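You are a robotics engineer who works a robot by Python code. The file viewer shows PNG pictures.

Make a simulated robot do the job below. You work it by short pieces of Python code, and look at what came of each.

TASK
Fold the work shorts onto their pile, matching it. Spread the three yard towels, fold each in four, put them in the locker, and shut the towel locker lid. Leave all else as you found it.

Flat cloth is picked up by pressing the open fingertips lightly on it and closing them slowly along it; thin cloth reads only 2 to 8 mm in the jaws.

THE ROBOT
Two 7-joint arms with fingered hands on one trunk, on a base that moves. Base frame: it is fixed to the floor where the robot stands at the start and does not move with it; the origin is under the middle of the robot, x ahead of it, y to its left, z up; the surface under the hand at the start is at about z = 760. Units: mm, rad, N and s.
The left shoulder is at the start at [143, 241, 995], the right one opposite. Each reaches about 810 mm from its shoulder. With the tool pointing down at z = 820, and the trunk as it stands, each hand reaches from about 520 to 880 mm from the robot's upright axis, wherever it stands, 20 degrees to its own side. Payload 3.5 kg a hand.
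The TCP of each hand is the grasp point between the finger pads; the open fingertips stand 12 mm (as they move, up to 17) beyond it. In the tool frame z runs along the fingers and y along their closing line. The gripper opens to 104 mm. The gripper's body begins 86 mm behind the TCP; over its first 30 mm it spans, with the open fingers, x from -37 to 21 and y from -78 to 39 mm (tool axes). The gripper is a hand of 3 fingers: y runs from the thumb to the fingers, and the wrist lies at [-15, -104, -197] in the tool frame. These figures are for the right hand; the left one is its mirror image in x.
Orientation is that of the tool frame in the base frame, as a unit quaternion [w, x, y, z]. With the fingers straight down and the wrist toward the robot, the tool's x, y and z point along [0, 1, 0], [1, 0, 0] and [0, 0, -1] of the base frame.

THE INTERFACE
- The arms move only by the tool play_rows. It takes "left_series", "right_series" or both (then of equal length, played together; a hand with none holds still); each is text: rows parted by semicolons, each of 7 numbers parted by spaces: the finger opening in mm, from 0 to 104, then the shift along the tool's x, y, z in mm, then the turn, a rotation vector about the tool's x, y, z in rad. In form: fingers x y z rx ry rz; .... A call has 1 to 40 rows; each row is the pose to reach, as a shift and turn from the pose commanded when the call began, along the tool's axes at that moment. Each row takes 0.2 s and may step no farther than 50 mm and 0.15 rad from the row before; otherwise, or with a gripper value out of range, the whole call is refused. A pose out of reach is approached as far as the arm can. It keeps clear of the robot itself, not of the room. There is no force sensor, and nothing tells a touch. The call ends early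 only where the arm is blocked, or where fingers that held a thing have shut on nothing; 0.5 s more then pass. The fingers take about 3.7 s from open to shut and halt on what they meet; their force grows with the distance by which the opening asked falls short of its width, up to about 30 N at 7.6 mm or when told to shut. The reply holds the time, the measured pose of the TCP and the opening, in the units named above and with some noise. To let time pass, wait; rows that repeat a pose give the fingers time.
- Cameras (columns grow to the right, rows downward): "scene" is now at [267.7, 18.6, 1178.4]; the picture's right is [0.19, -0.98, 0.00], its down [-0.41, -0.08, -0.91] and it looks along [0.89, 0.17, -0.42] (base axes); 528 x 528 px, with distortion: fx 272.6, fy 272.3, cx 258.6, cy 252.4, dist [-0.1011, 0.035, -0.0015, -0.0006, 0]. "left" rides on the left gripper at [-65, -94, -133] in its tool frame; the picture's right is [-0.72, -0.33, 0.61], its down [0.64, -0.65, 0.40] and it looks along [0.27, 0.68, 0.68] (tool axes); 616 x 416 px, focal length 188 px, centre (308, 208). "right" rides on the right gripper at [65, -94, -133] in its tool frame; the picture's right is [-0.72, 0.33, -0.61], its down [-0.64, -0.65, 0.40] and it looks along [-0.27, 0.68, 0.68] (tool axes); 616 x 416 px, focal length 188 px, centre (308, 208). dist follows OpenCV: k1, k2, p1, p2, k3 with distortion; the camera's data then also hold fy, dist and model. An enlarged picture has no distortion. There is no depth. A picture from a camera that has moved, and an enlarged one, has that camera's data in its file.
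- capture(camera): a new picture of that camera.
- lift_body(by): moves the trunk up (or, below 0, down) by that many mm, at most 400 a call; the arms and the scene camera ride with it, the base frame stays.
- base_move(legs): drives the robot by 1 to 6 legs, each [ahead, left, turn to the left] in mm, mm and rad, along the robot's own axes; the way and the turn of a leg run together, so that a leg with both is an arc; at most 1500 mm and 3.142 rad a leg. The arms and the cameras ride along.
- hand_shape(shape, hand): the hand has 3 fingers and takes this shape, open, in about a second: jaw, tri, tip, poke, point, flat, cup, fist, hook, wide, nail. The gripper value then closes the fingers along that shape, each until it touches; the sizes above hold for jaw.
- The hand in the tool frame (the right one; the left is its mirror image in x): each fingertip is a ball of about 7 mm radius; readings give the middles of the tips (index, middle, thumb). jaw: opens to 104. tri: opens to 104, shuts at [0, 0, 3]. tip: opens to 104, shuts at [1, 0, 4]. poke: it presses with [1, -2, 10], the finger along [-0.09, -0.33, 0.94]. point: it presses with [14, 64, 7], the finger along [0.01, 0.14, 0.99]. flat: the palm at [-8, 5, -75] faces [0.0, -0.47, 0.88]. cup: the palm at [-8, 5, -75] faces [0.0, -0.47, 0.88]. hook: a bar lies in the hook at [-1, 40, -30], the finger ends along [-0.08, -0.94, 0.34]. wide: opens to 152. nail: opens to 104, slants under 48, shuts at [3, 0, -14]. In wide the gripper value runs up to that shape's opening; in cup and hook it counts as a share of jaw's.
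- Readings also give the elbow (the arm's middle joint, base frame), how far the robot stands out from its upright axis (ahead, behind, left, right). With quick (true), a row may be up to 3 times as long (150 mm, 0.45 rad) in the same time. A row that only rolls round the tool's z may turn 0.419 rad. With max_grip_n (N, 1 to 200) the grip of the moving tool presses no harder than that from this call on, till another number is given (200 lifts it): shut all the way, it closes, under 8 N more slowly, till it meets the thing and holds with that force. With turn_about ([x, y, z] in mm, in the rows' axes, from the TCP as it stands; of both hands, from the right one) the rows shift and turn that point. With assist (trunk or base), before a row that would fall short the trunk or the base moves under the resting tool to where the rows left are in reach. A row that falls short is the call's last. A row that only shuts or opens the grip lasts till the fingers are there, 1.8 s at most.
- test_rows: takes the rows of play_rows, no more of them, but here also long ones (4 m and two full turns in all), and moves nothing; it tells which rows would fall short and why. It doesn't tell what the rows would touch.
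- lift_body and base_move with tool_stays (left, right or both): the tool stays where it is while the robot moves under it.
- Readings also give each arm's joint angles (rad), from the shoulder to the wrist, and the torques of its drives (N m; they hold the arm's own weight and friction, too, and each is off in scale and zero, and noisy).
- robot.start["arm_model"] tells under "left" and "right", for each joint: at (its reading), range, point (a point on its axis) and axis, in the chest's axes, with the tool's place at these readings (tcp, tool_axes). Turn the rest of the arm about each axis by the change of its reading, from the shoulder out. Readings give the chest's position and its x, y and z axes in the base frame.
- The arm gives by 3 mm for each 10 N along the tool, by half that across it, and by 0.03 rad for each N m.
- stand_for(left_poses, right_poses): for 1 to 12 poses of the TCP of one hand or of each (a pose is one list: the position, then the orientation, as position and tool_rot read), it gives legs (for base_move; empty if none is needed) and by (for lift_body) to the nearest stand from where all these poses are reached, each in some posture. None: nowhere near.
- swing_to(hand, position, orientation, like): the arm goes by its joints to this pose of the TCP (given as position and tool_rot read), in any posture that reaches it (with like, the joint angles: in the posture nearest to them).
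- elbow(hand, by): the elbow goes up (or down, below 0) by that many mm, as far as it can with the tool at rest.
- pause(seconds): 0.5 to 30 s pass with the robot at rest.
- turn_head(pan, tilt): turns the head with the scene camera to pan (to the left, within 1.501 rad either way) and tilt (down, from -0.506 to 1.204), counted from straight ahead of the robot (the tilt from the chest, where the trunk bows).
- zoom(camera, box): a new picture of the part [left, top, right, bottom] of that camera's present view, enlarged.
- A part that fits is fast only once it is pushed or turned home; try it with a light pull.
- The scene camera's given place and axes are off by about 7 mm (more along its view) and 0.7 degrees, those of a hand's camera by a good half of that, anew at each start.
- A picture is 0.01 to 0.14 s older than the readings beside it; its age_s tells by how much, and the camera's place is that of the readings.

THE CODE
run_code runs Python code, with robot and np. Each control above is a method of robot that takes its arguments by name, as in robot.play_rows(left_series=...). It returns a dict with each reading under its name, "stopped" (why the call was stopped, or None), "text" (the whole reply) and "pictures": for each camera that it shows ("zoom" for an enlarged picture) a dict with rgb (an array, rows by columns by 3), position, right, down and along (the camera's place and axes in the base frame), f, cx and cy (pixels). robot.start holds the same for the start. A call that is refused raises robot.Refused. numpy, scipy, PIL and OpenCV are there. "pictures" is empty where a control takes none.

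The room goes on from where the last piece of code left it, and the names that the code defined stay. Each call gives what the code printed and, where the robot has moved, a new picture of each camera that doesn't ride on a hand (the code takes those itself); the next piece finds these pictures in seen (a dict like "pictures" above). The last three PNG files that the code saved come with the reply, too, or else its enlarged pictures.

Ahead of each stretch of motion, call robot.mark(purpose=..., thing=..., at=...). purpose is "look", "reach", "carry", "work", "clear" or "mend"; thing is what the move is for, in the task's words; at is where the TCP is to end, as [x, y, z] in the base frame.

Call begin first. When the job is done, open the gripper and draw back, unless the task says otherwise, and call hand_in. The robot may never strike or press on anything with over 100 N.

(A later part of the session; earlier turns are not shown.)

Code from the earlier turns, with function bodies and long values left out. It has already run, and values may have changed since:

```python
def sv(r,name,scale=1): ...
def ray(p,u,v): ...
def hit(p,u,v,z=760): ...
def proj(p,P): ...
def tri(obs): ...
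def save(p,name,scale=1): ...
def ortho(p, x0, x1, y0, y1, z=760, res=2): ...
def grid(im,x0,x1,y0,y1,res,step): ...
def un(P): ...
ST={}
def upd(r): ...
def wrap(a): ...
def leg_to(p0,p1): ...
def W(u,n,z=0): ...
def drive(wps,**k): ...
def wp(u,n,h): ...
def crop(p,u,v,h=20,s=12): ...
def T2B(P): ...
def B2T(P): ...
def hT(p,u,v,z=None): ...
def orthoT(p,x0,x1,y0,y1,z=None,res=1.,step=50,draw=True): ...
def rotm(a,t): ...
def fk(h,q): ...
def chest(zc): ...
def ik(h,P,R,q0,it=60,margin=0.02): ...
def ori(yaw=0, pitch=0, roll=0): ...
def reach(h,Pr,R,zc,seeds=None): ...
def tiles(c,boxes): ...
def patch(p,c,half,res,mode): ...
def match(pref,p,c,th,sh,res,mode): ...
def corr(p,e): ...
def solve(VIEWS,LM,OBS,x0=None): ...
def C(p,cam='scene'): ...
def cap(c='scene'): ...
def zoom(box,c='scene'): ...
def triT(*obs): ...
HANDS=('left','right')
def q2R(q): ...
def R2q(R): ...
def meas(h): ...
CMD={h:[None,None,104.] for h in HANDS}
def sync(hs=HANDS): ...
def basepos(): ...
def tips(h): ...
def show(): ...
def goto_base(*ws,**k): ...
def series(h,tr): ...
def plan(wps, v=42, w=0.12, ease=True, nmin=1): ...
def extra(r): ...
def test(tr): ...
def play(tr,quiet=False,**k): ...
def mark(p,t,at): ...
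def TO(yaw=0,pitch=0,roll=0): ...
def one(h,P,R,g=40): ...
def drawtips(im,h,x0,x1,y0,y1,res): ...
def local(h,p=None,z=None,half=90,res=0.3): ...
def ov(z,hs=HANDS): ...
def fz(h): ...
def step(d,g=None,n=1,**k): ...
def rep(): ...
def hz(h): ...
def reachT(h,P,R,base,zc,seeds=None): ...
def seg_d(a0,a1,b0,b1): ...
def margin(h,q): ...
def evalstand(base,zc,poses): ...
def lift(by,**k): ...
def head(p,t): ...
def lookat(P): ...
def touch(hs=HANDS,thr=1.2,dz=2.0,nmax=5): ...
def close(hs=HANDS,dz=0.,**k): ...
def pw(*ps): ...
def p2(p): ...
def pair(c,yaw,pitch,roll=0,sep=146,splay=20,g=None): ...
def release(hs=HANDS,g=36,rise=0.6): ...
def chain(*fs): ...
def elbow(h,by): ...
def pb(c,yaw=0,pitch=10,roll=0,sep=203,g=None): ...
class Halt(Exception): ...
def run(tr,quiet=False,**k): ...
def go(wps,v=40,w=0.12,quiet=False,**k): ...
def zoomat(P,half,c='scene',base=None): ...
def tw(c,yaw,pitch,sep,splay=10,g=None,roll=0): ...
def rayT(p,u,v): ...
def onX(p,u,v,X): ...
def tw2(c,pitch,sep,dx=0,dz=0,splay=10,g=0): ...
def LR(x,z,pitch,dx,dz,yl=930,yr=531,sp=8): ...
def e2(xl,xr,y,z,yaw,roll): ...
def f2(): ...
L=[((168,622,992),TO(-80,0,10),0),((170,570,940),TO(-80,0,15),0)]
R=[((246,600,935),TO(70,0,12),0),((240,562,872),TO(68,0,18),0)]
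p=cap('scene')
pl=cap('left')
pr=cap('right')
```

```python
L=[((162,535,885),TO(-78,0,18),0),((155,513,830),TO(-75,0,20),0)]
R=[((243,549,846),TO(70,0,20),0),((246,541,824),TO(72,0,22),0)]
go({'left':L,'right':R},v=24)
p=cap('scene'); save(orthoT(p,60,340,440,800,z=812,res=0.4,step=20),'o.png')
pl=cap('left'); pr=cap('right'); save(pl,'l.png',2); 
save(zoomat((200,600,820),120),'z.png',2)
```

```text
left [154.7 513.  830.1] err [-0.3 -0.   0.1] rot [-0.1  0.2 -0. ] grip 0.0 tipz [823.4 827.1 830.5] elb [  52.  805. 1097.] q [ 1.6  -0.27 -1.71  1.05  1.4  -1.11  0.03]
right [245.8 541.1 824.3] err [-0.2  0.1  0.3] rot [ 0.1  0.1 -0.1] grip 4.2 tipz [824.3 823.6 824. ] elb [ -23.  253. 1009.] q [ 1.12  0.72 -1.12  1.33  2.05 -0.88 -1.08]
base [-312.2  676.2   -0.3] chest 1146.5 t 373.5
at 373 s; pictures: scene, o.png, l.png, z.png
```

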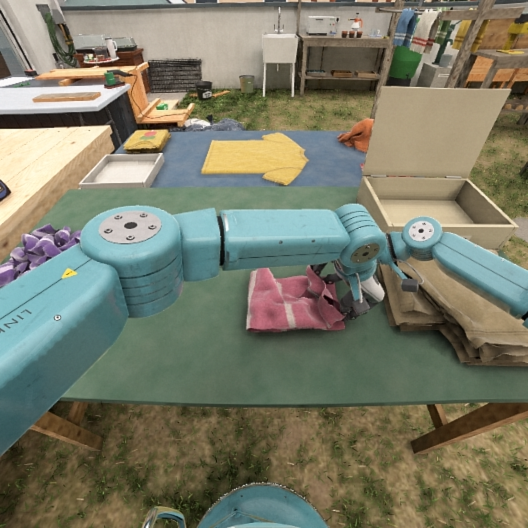

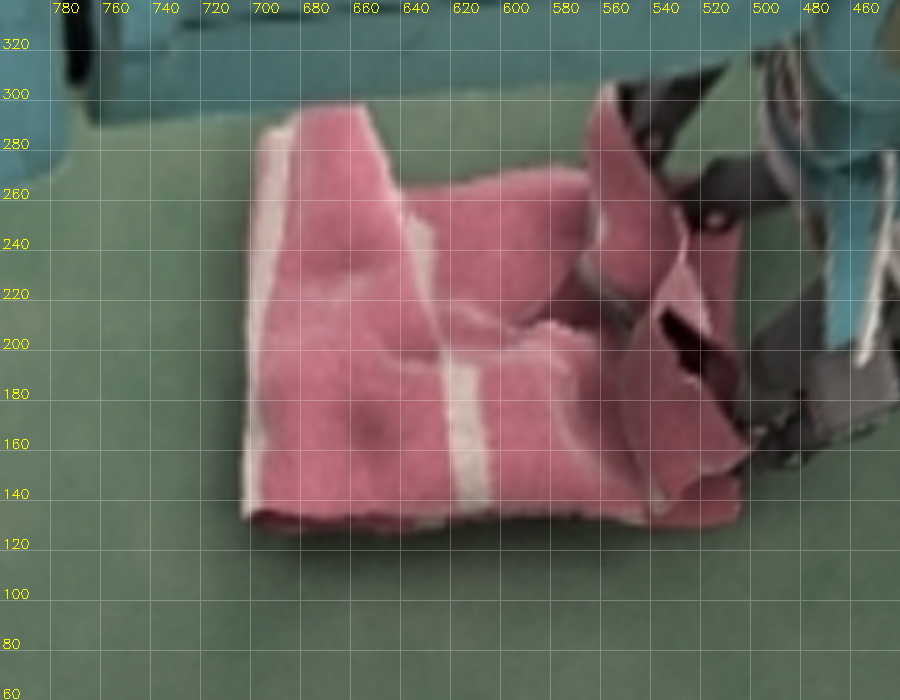

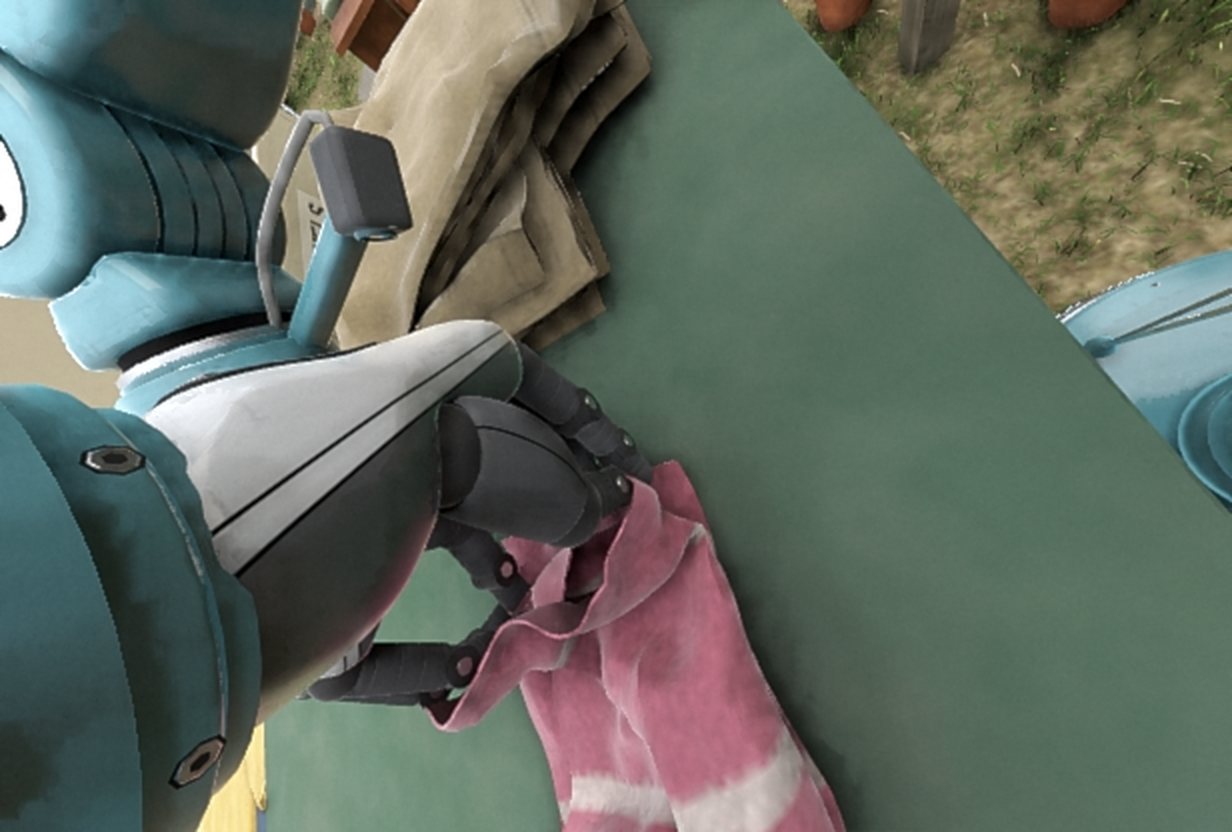

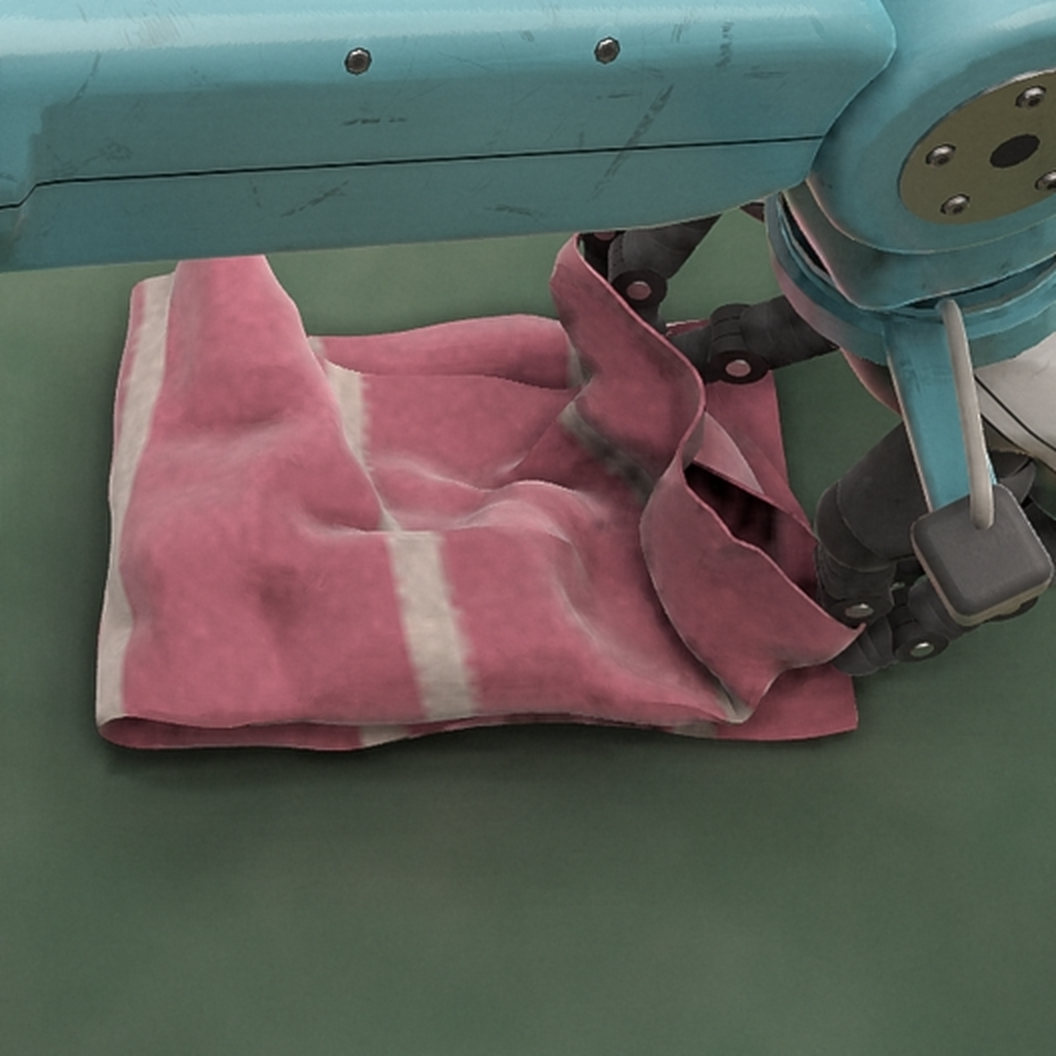

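```python
mark('clear','pink yard towel',(200,470,870))
L=[((154,509,830),None,8),((153,503,830),None,16),((150,480,836),None,20),((140,465,880),TO(-60,0,10),30)]
R=[((246,537,823),None,10),((247,532,822),None,18),((250,490,822),None,18),((245,468,870),TO(60,0,10),30)]
tr=chain(lambda:plan({'left':L[:2],'right':R[:2]},v=3,ease=False),lambda:plan({'left':L[2:],'right':R[2:]},v=20))
run(tr)
p=cap('scene'); save(orthoT(p,60,340,440,800,z=812,res=0.4,step=20),'o.png')
pl=cap('left'); pr=cap('right'); save(pl,'l.png',2); 
save(zoomat((200,600,820),120),'z.png',2)
```

```text
left [140.1 465.2 879.7] err [ 0.1  0.2 -0.3] rot [-0.   0.  -0.2] grip 26.1 tipz [872.2 873.3 879.5] elb [  52.  803. 1102.] q [ 1.61 -0.28 -1.59  1.22  1.13 -1.14  0.49]
right [244.6 468.2 869.8] err [-0.4  0.2 -0.2] rot [-0.3 -0.  -0.4] grip 29.7 tipz [870.4 868.6 863.5] elb [ -42.  206. 1064.] q [ 1.3   0.93 -1.23  1.57  1.81 -0.88 -0.61]
base [-312.2  676.2   -0.3] chest 1146.2 t 376.1
at 376 s; pictures: scene, o.png, l.png, z.png
```

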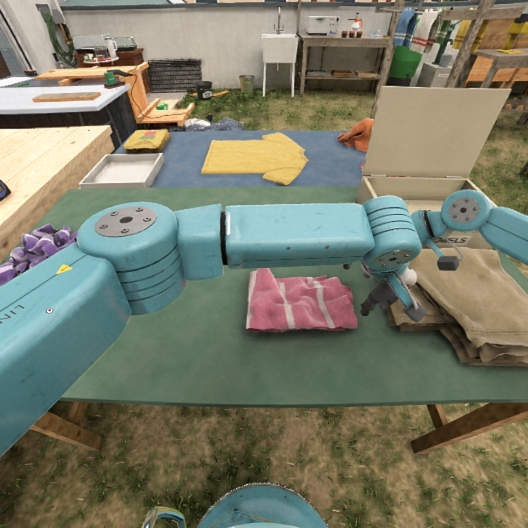

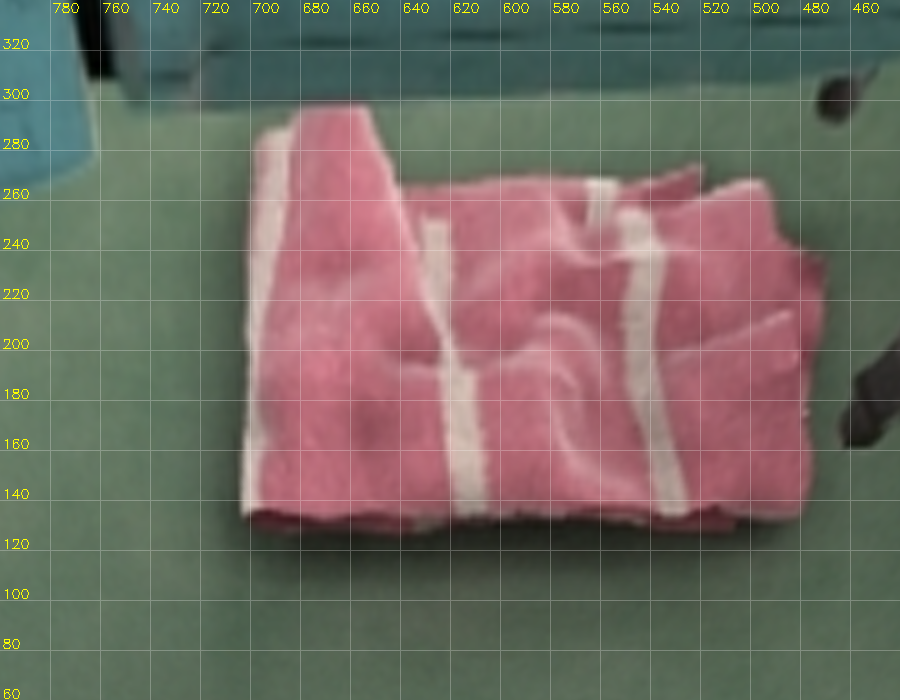

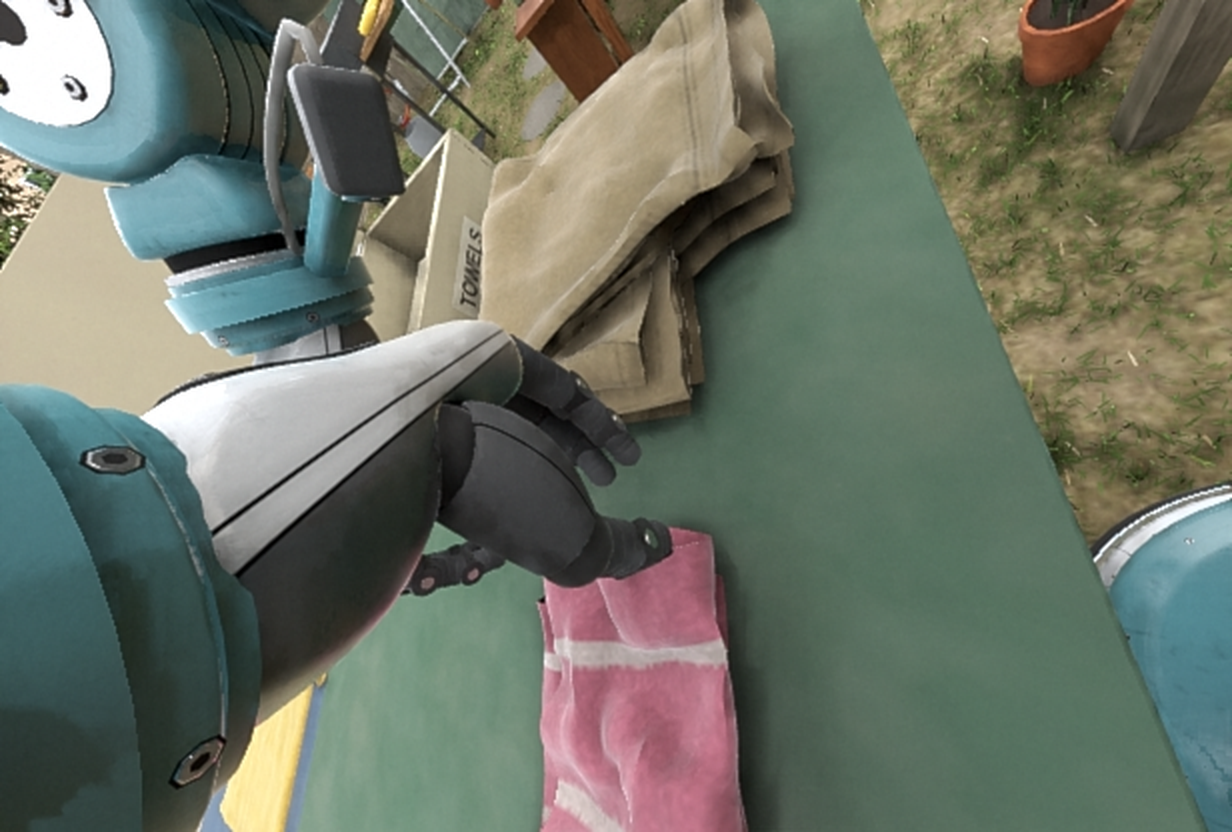

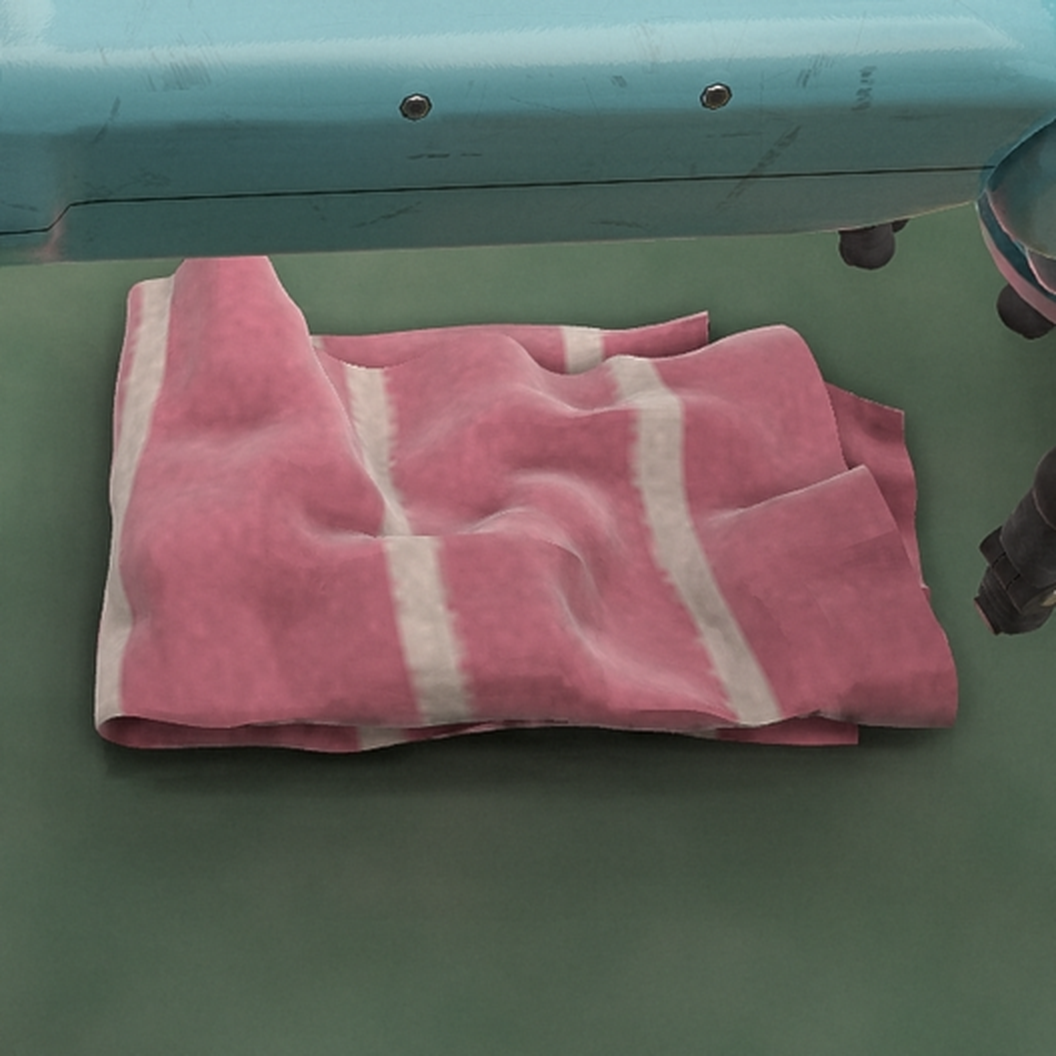

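```python
mark('reach','pink yard towel',(150,604,870))
d=np.array([-312.2+350,676.2-605,0])
go({'left':[((150,560,905),TO(-50,2,4),40),(np.array([148,682,872])+d,TO(-20,4),50)],'right':[((235,480,895),TO(45,2,4),40),(np.array([148,526,872])+d,TO(20,4),50)]},v=45,w=0.14,quiet=True)
goto_base((-350,605,0)); show()
p=cap('scene'); save(orthoT(p,60,340,440,800,z=810,res=0.4,step=20),'o.png')
a=local('left',z=806); b=local('right',z=806); save(np.hstack([a,b]),'loc.png')
```

```text
[[-37.67 -71.27   0.  ]]
[1540.7, 777.5, -2.007] want [1544.109  778.218   -2.012]
left [148.6 683.3 872.3] err [0. 0. 0.] rot [0. 0. 0.] grip 48.0 tipz [870.5 869.9 866.6] elb [ -16. 1006. 1086.] q [ 1.53  0.66 -1.61  2.12  0.65 -1.25  1.25]
right [149.4 527.8 872.4] err [0. 0. 0.] rot [0. 0. 0.] grip 49.2 tipz [870.6 870.5 867.1] elb [ -22.  207. 1044.] q [ 1.34  0.63 -1.4   2.11  0.6  -1.36  1.12]
base [-347.9  602.2    0.3] chest 1147.0 t 379.8
at 380 s; pictures: scene, o.png, loc.png
```

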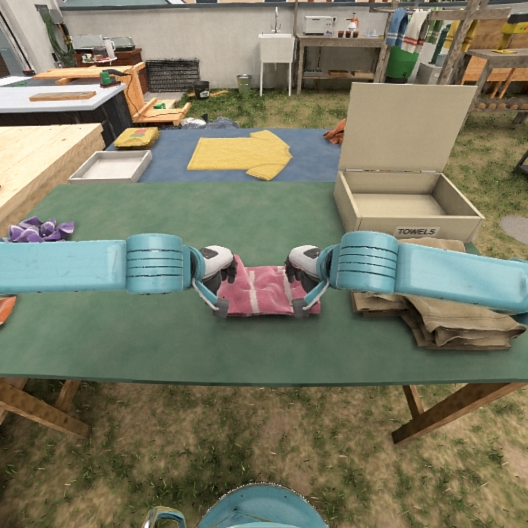

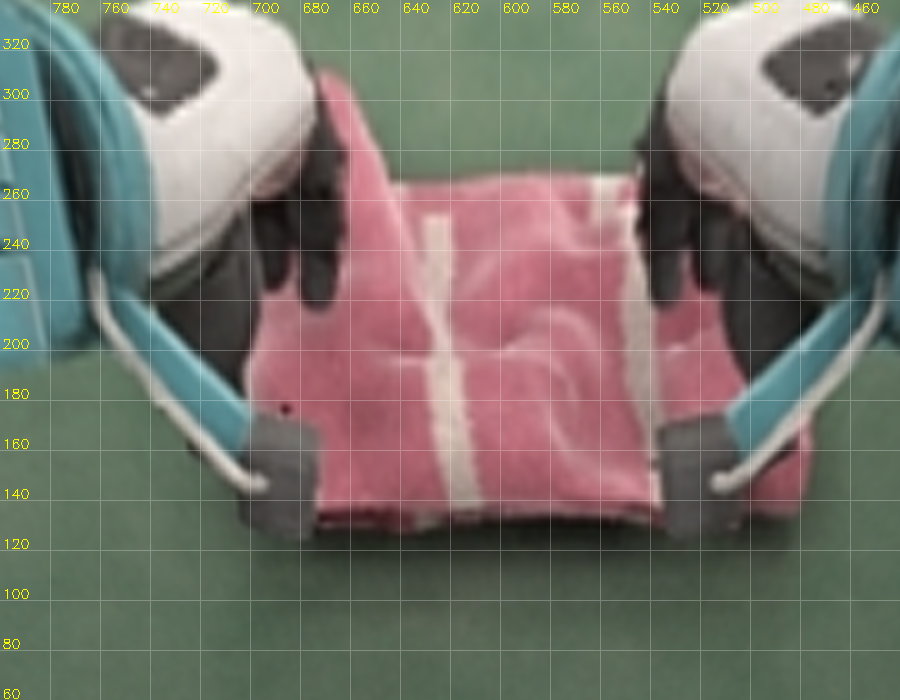

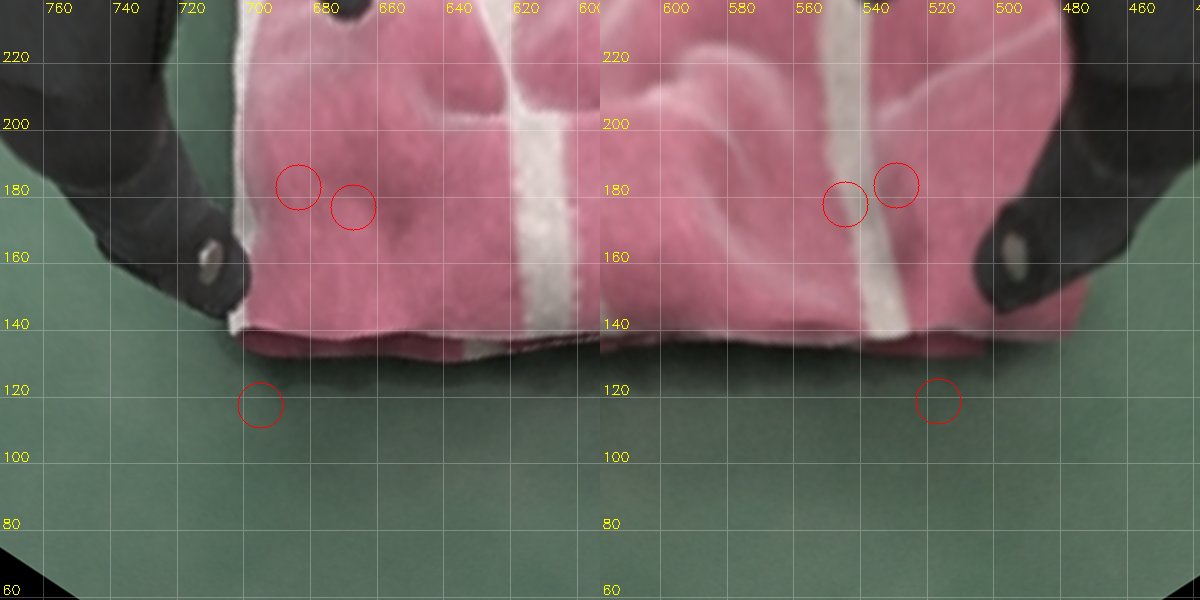

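```python
def scoop(yaws,p0=4,p1=20,dz=-0.5,**k):
    hs=list(yaws); n=int(np.ceil(max(CMD[h][2] for h in hs)/5.2)); tr={}
    for h in hs:
        P,R,g0=CMD[h]; rows=[]
        for i in range(n+1):
            f=min(1,(i+1)/n); g=g0*(1-f)
            s0=(g0+14)*np.sin(np.radians(p0)); s1=14*np.sin(np.radians(p1))
            p=np.degrees(np.arcsin((s0+(s1-s0)*f)/(g+14)))
            Rz=rotm([0,0,1],np.radians(yaws[h]))
            rows.append((P+[0,0,dz*f],Rz@ori(0,p,0),g))
        tr[h]=rows
    return run(tr,**k)
def TP(yaw,p): return rotm([0,0,1],np.radians(yaw))@ori(0,p,0)
mark('reach','pink yard towel',(152,603,811))
go({'left':[((152,680,835),TP(-20,4),50),((152,680,811),TP(-20,4),50)],'right':[((152,526,835),TP(20,4),50),((152,526,811),TP(20,4),50)]},v=25,quiet=True); rep(); print(tips('left').round(1),tips('right').round(1))
scoop({'left':-20,'right':20}); print(tips('left').round(1),tips('right').round(1))
zl=hz('left'); zr=hz('right')
save(np.hstack([zl['rgb'],zr['rgb']]),'h.png')
```

```text
l cmd 811.0 z 814.5 err [-0.  -0.6  3.5] g 48.9 tq [7.8 0.3 0.2] | r cmd 811.0 z 814.1 err [-0.4  0.5  3.1] g 49.2 tq [7.7 2.1 0.2]
[[180.  662.6 812.9]
 [186.2 679.  811.9]
 [121.9 691.2 809.4]] [[179.7 543.1 812.6]
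 [185.6 527.7 812.1]
 [120.9 515.1 808.6]]
left [151.9 680.1 812.5] err [-0.1  0.1  2. ] rot [-0.2  0.  -0.2] grip 7.2 tipz [812.5 812.5 812.7] elb [ -52. 1020. 1020.] q [ 1.24  0.72 -1.67  2.12  0.   -1.1   1.45]
right [152.1 526.2 813.2] err [0.1 0.2 2.7] rot [0.3 0.1 0.1] grip 7.8 tipz [814.2 814.1 813.9] elb [-70. 185. 988.] q [ 1.07  0.71 -1.47  2.12  0.01 -1.11  1.3 ]
base [-348.1  601.9    0.3] chest 1146.1 t 383.8
[[160.5 669.5 812.5]
 [163.4 686.9 812.5]
 [148.9 677.6 812.7]] [[162.9 535.6 814.2]
 [166.  518.6 814.1]
 [149.5 527.3 813.9]]
at 384 s; pictures: scene, h.png
```

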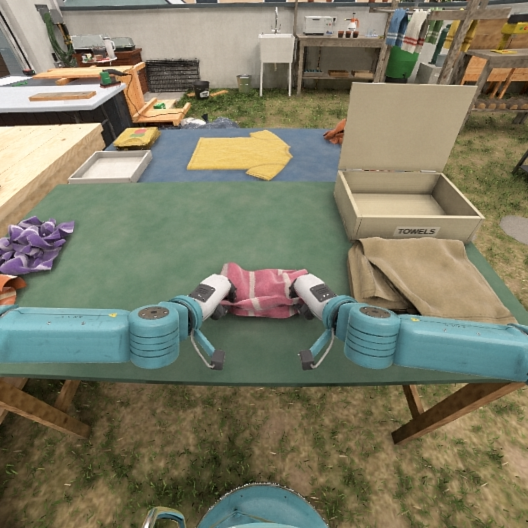

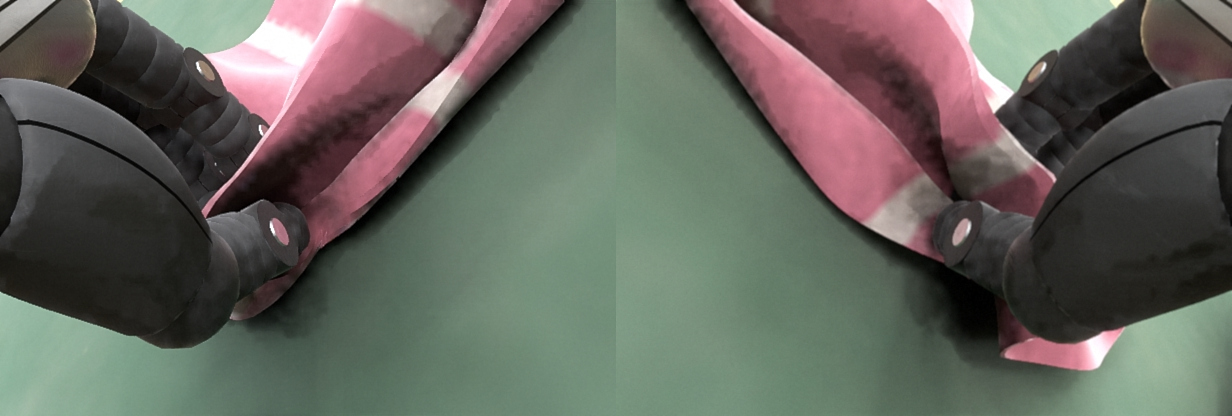

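```python
mark('carry','pink yard towel',(175,603,870))
go({'left':[((172,681,870),TP(-20,20),0)],'right':[((172,525,870),TP(20,20),0)]},v=22)
zl=hz('left'); zr=hz('right')
save(np.hstack([zl['rgb'],zr['rgb']]),'h.png')
save(zoomat((190,600,840),130),'z.png',2)
```

```text
left [171.7 680.6 870.2] err [-0.3 -0.4  0.2] rot [-0.2  0.2 -0.3] grip 5.1 tipz [869.3 870.4 869.1] elb [ -39. 1024. 1054.] q [ 1.38  0.74 -1.61  2.16  0.22 -1.12  1.37]
right [171.7 525.1 869.9] err [-0.3  0.1 -0.1] rot [ 0.2  0.2 -0. ] grip 6.3 tipz [870.8 870.3 869.5] elb [ -50.  184. 1020.] q [ 1.21  0.72 -1.42  2.16  0.21 -1.17  1.23]
base [-348.   601.8    0.3] chest 1146.8 t 385.2
at 385 s; pictures: scene, h.png, z.png
```

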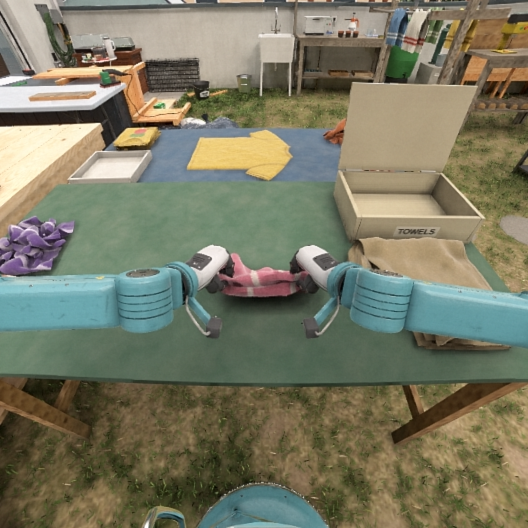

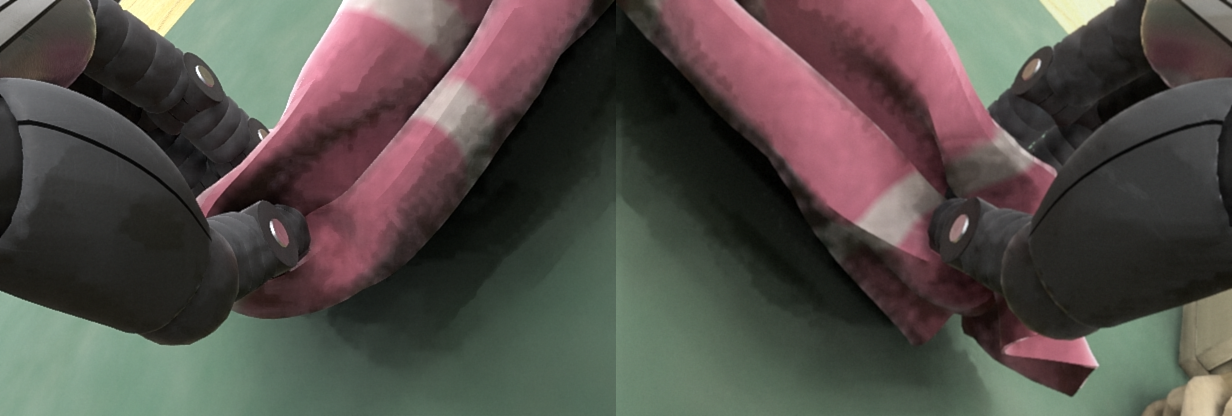

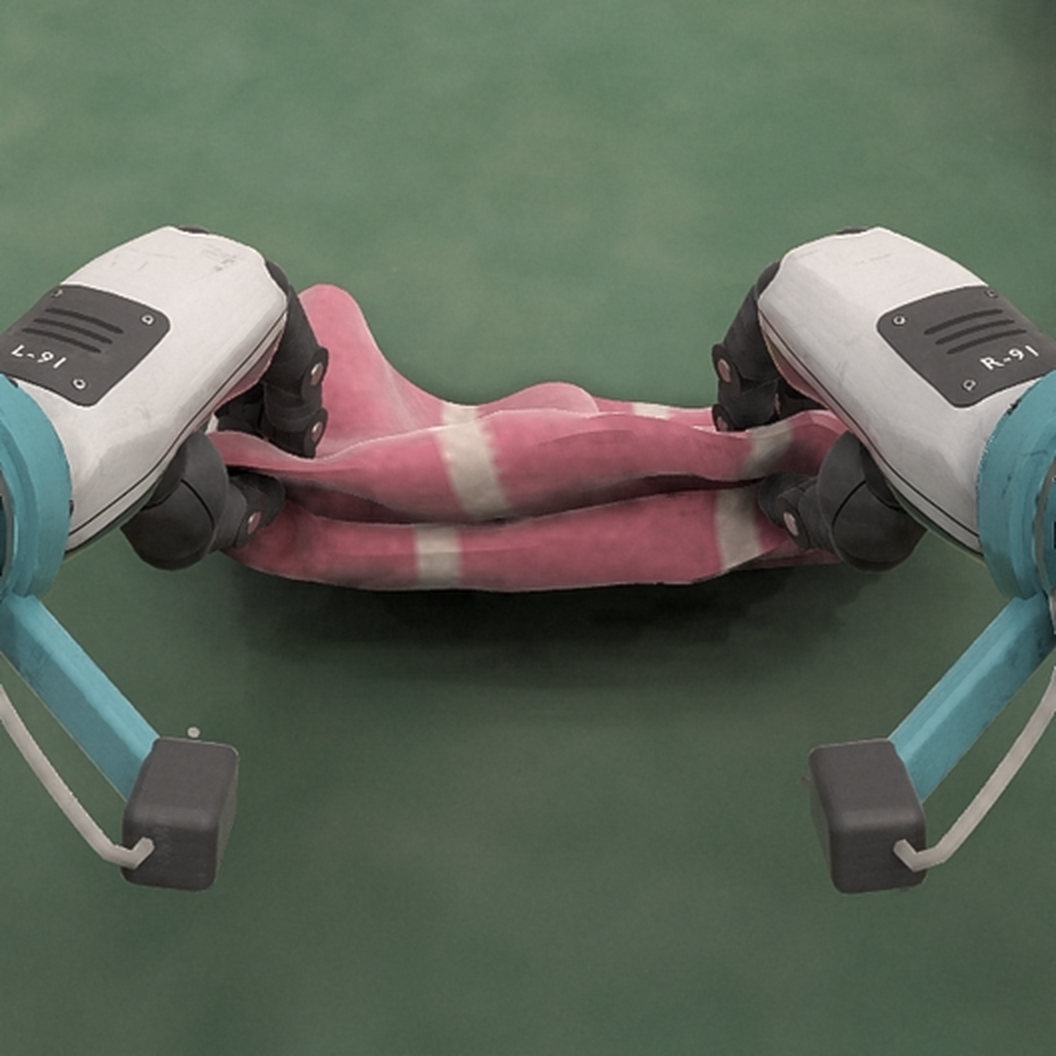

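```python
def lk(x,y,z,p,sep=156,sp=20,g=0):
    return {'left':((x,y+sep/2,z),TP(-sp,p),g),'right':((x,y-sep/2,z),TP(sp,p),g)}
def nog(d): return {h:(np.array(v[0],float),v[1]) for h,v in d.items()}
poses=[nog(lk(530,196,1030,25)),nog(lk(545,196,935,20)),nog(lk(455,196,822,3))]
for base in [(-245,320,-10),(-250,280,-5),(-250,240,0),(-250,200,0)]:
    print(base,evalstand(base,1146,poses))
    for ps in poses[::2]:
        o=reachT('right',*ps['right'],base,1146)
        if o is not None: print('   relbow',np.round(o[1][3]))
print(ST['stands out'])
```

```text
(-245, 320, -10) ['0.71,e1.2/0.56,e0.7 d306', 'Xr', '0.65,e1.1/0.56,e0.7 d262']
   relbow [  97.   -8. 1119.]
   relbow [  83.   -3. 1047.]
(-250, 280, -5) ['0.64,e1.0/0.68,e0.9 d306', '0.53,e0.8/0.45,e0.5 d297', '0.59,e1.0/0.66,e0.9 d262']
   relbow [ 110.  -51. 1109.]
   relbow [  96.  -44. 1040.]
(-250, 240, 0) ['0.58,e0.9/0.78,e1.1 d306', '0.43,e0.6/0.66,e0.8 d297', '0.53,e0.9/0.76,e1.1 d262']
   relbow [ 129.  -89. 1102.]
   relbow [ 114.  -81. 1036.]
(-250, 200, 0) ['0.68,e1.0/0.70,e1.0 d306', '0.55,e0.7/0.57,e0.7 d297', '0.64,e1.0/0.66,e1.0 d262']
   relbow [ 136. -103. 1106.]
   relbow [ 122.  -92. 1038.]
[560.0, 240.0, 480.0, 480.0]
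at 385 s; pictures: none, as the robot has not moved
```

```python
mark('carry','pink yard towel',(500,196,1035))
go(pw(lk(215,603,950,22),lk(330,560,1040,25)),v=40,quiet=True)
goto_base((-255,262,-2))
for h in HANDS: CMD[h][2]=0
show()
p=cap('scene'); save(p,'s.png',2)
pl=cap('left'); pr=cap('right'); save(pl,'l.png',2); save(pr,'r.png',2)
```

```text
[[  98.12 -338.52   -0.04]]
[1193.4, 837.7, -2.056] want [1193.401  838.862   -2.047]
left [ 424.5  269.3 1039.3] err [0. 0. 0.] rot [0. 0. 0.] grip 5.1 tipz [1039.3 1040.5 1038. ] elb [ 127.  593. 1146.] q [ 1.75  0.45 -1.47  1.56  0.72 -0.94  1.01]
right [ 417.2  113.9 1039.7] err [0. 0. 0.] rot [0. 0. 0.] grip 6.3 tipz [1042.  1041.  1039.1] elb [  66. -153. 1111.] q [ 1.59  0.65 -1.24  1.66  0.78 -0.94  0.76]
base [-253.9  262.5   -2.5] chest 1147.3 t 389.9
at 390 s; pictures: scene, s.png, l.png, r.png
```

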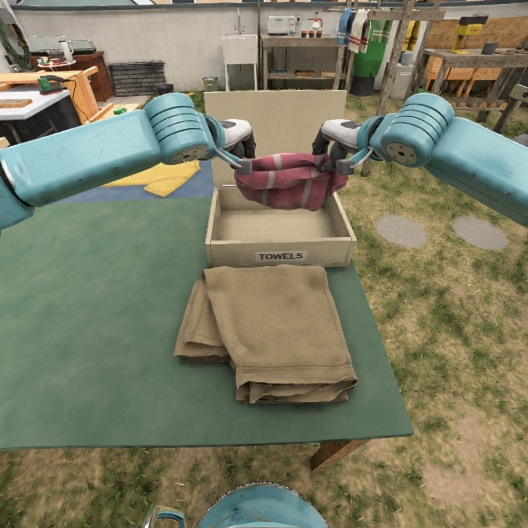

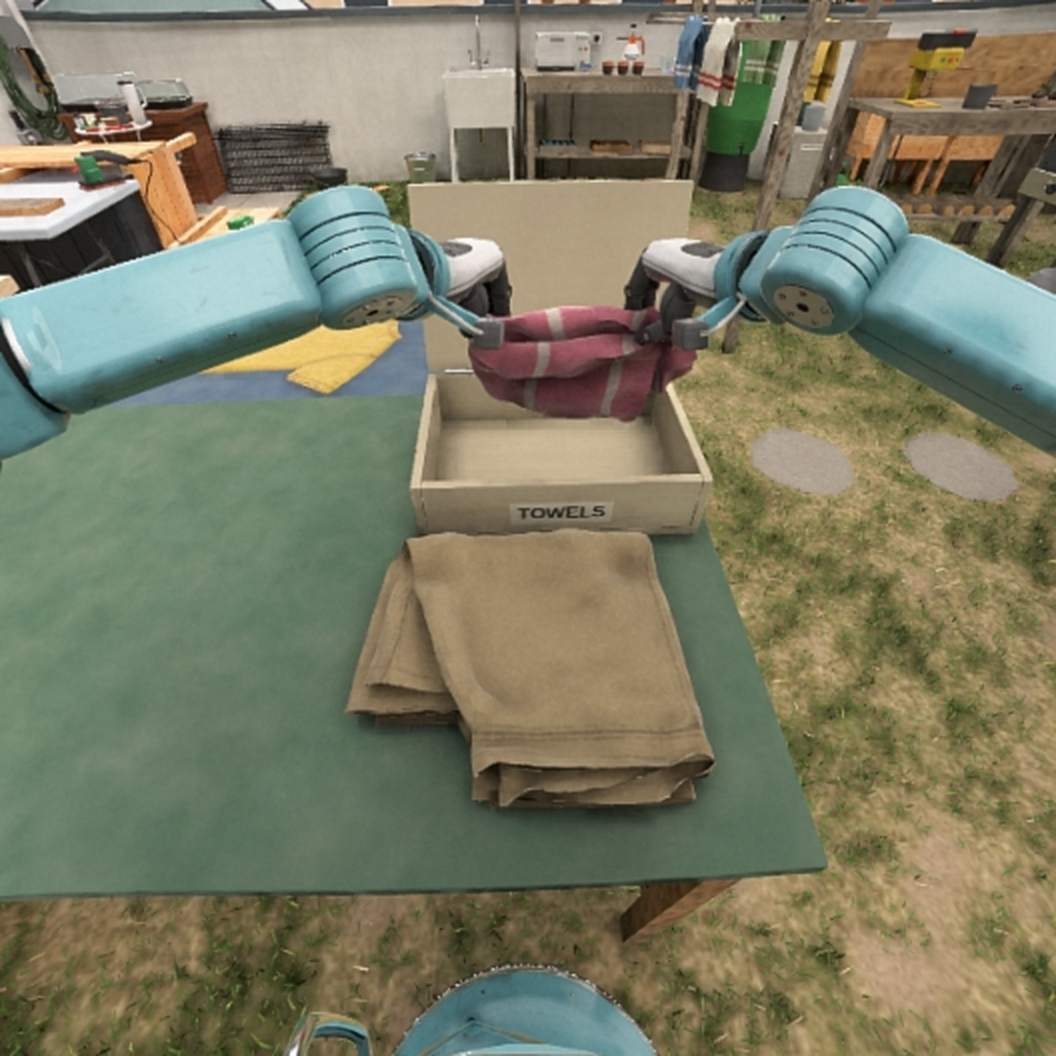

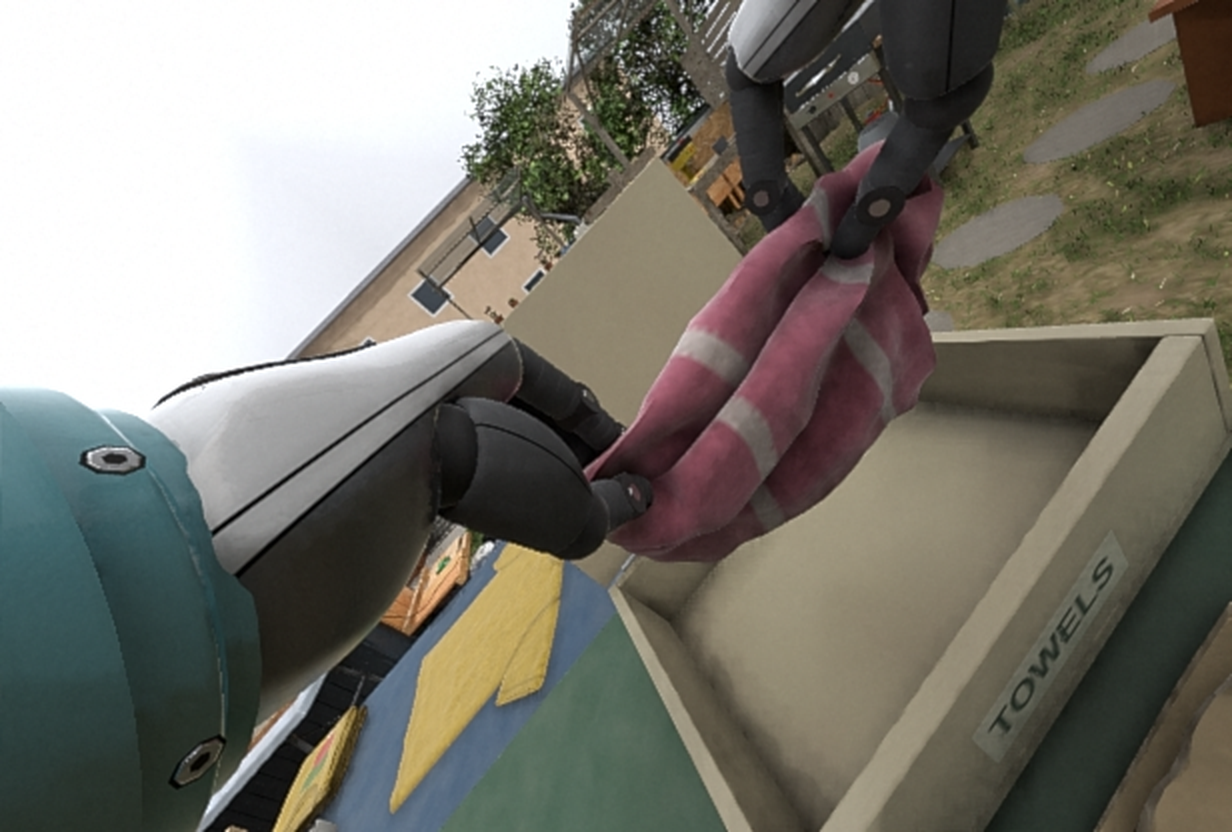

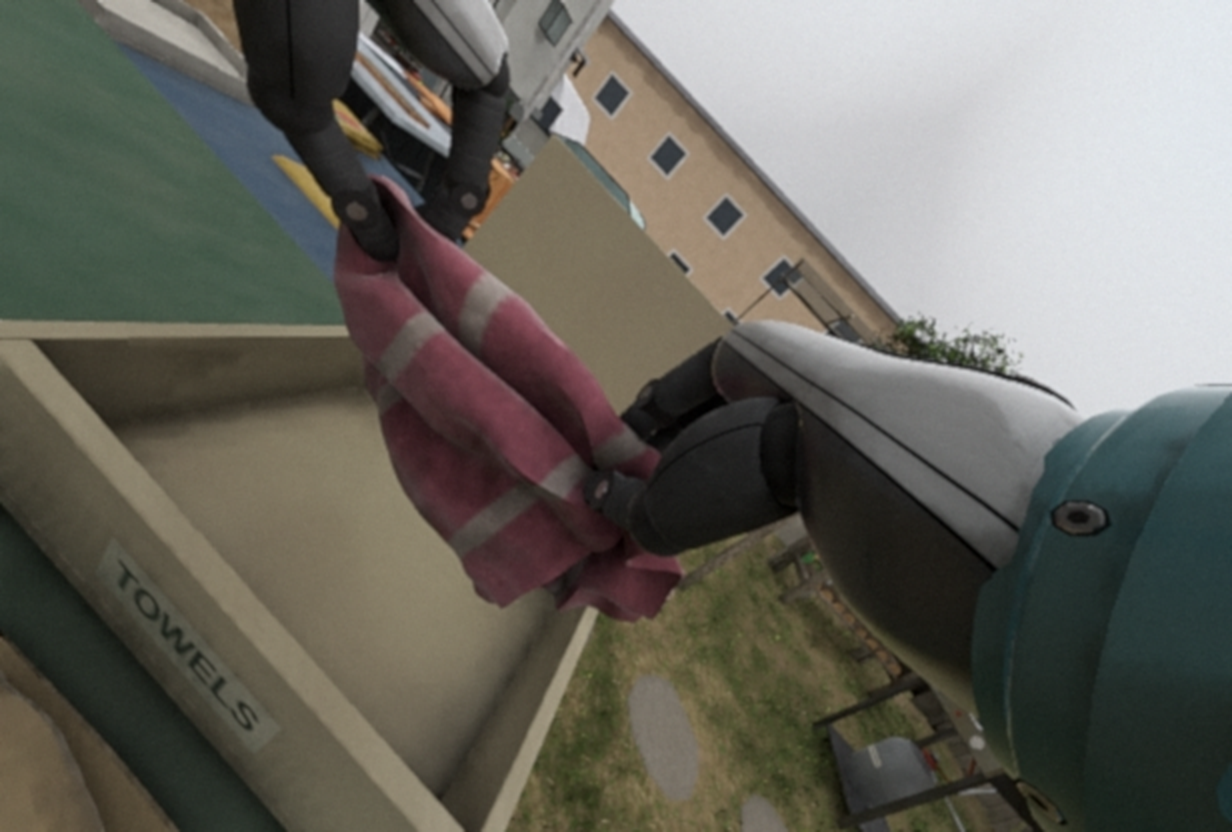

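```python
save(orthoT(p,300,660,-40,420,z=886,res=0.5,step=20),'o.png')
print(triT((p,630,421),(pr,502,606)), triT((p,605,417),(pr,455,548)), triT((p,540,412),(pl,768,530)))
```

```text
(array([467. ,  93. , 892.5]), array([ 1.3,  0.5, -0.7, -2.5])) (array([435.5, 138.7, 926.4]), array([-0.9, -0.8, -0.4,  2.5])) (array([500.6, 214.9, 885.2]), array([-2.9,  0.9,  1.9, -4.7]))
at 390 s; pictures: o.png
```

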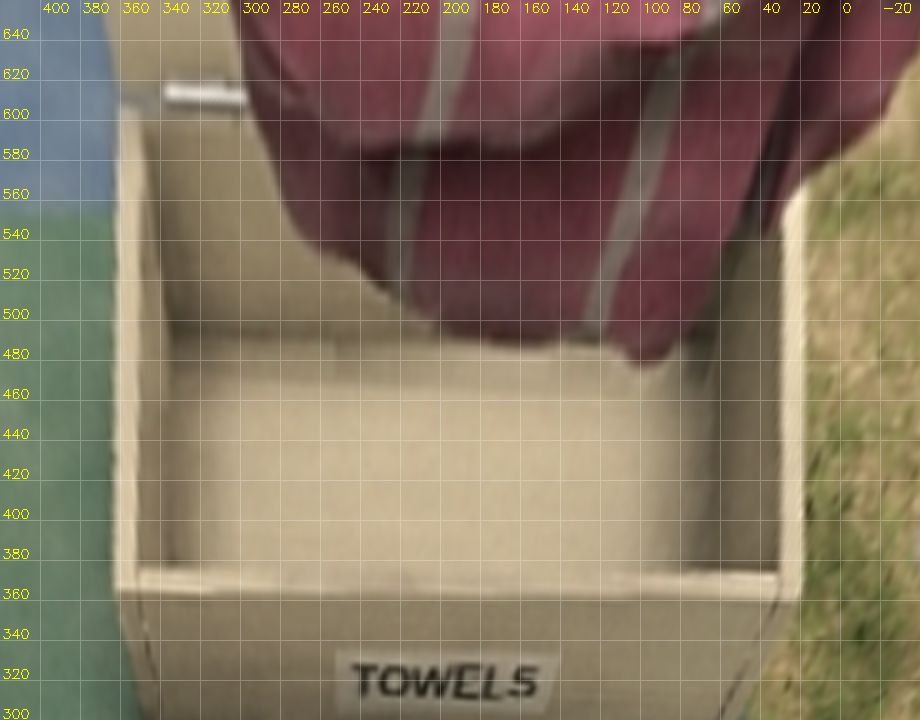

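```python
mark('carry','pink yard towel',(454,199,826))
go(pw(lk(505,199,1005,25,158),lk(546,199,945,22,158),lk(534,199,914,20,158),lk(492,199,864,12,158),lk(454,199,826,5,158)),v=28)
p=cap('scene'); save(zoomat((480,195,840),170),'z.png',2)
pl=cap('left'); pr=cap('right'); save(pl,'l.png',2); save(pr,'r.png',2)
```

```text
left [453.5 277.8 827. ] err [-0.5 -0.2  1. ] rot [-0.1 -0.2 -0.2] grip 5.1 tipz [823.5 824.5 827.6] elb [ 133.  508. 1069.] q [ 1.5   0.16 -1.57  0.9   0.97 -0.75  0.66]
right [454.4 119.9 827.8] err [ 0.4 -0.1  1.8] rot [-0.2 -0.   0.2] grip 6.3 tipz [824.5 825.5 827.8] elb [  98.  -58. 1055.] q [ 1.43  0.31 -1.38  0.93  1.06 -0.74  0.31]
base [-253.8  262.1   -2.5] chest 1147.6 t 393.3
at 394 s; pictures: scene, z.png, l.png, r.png
```

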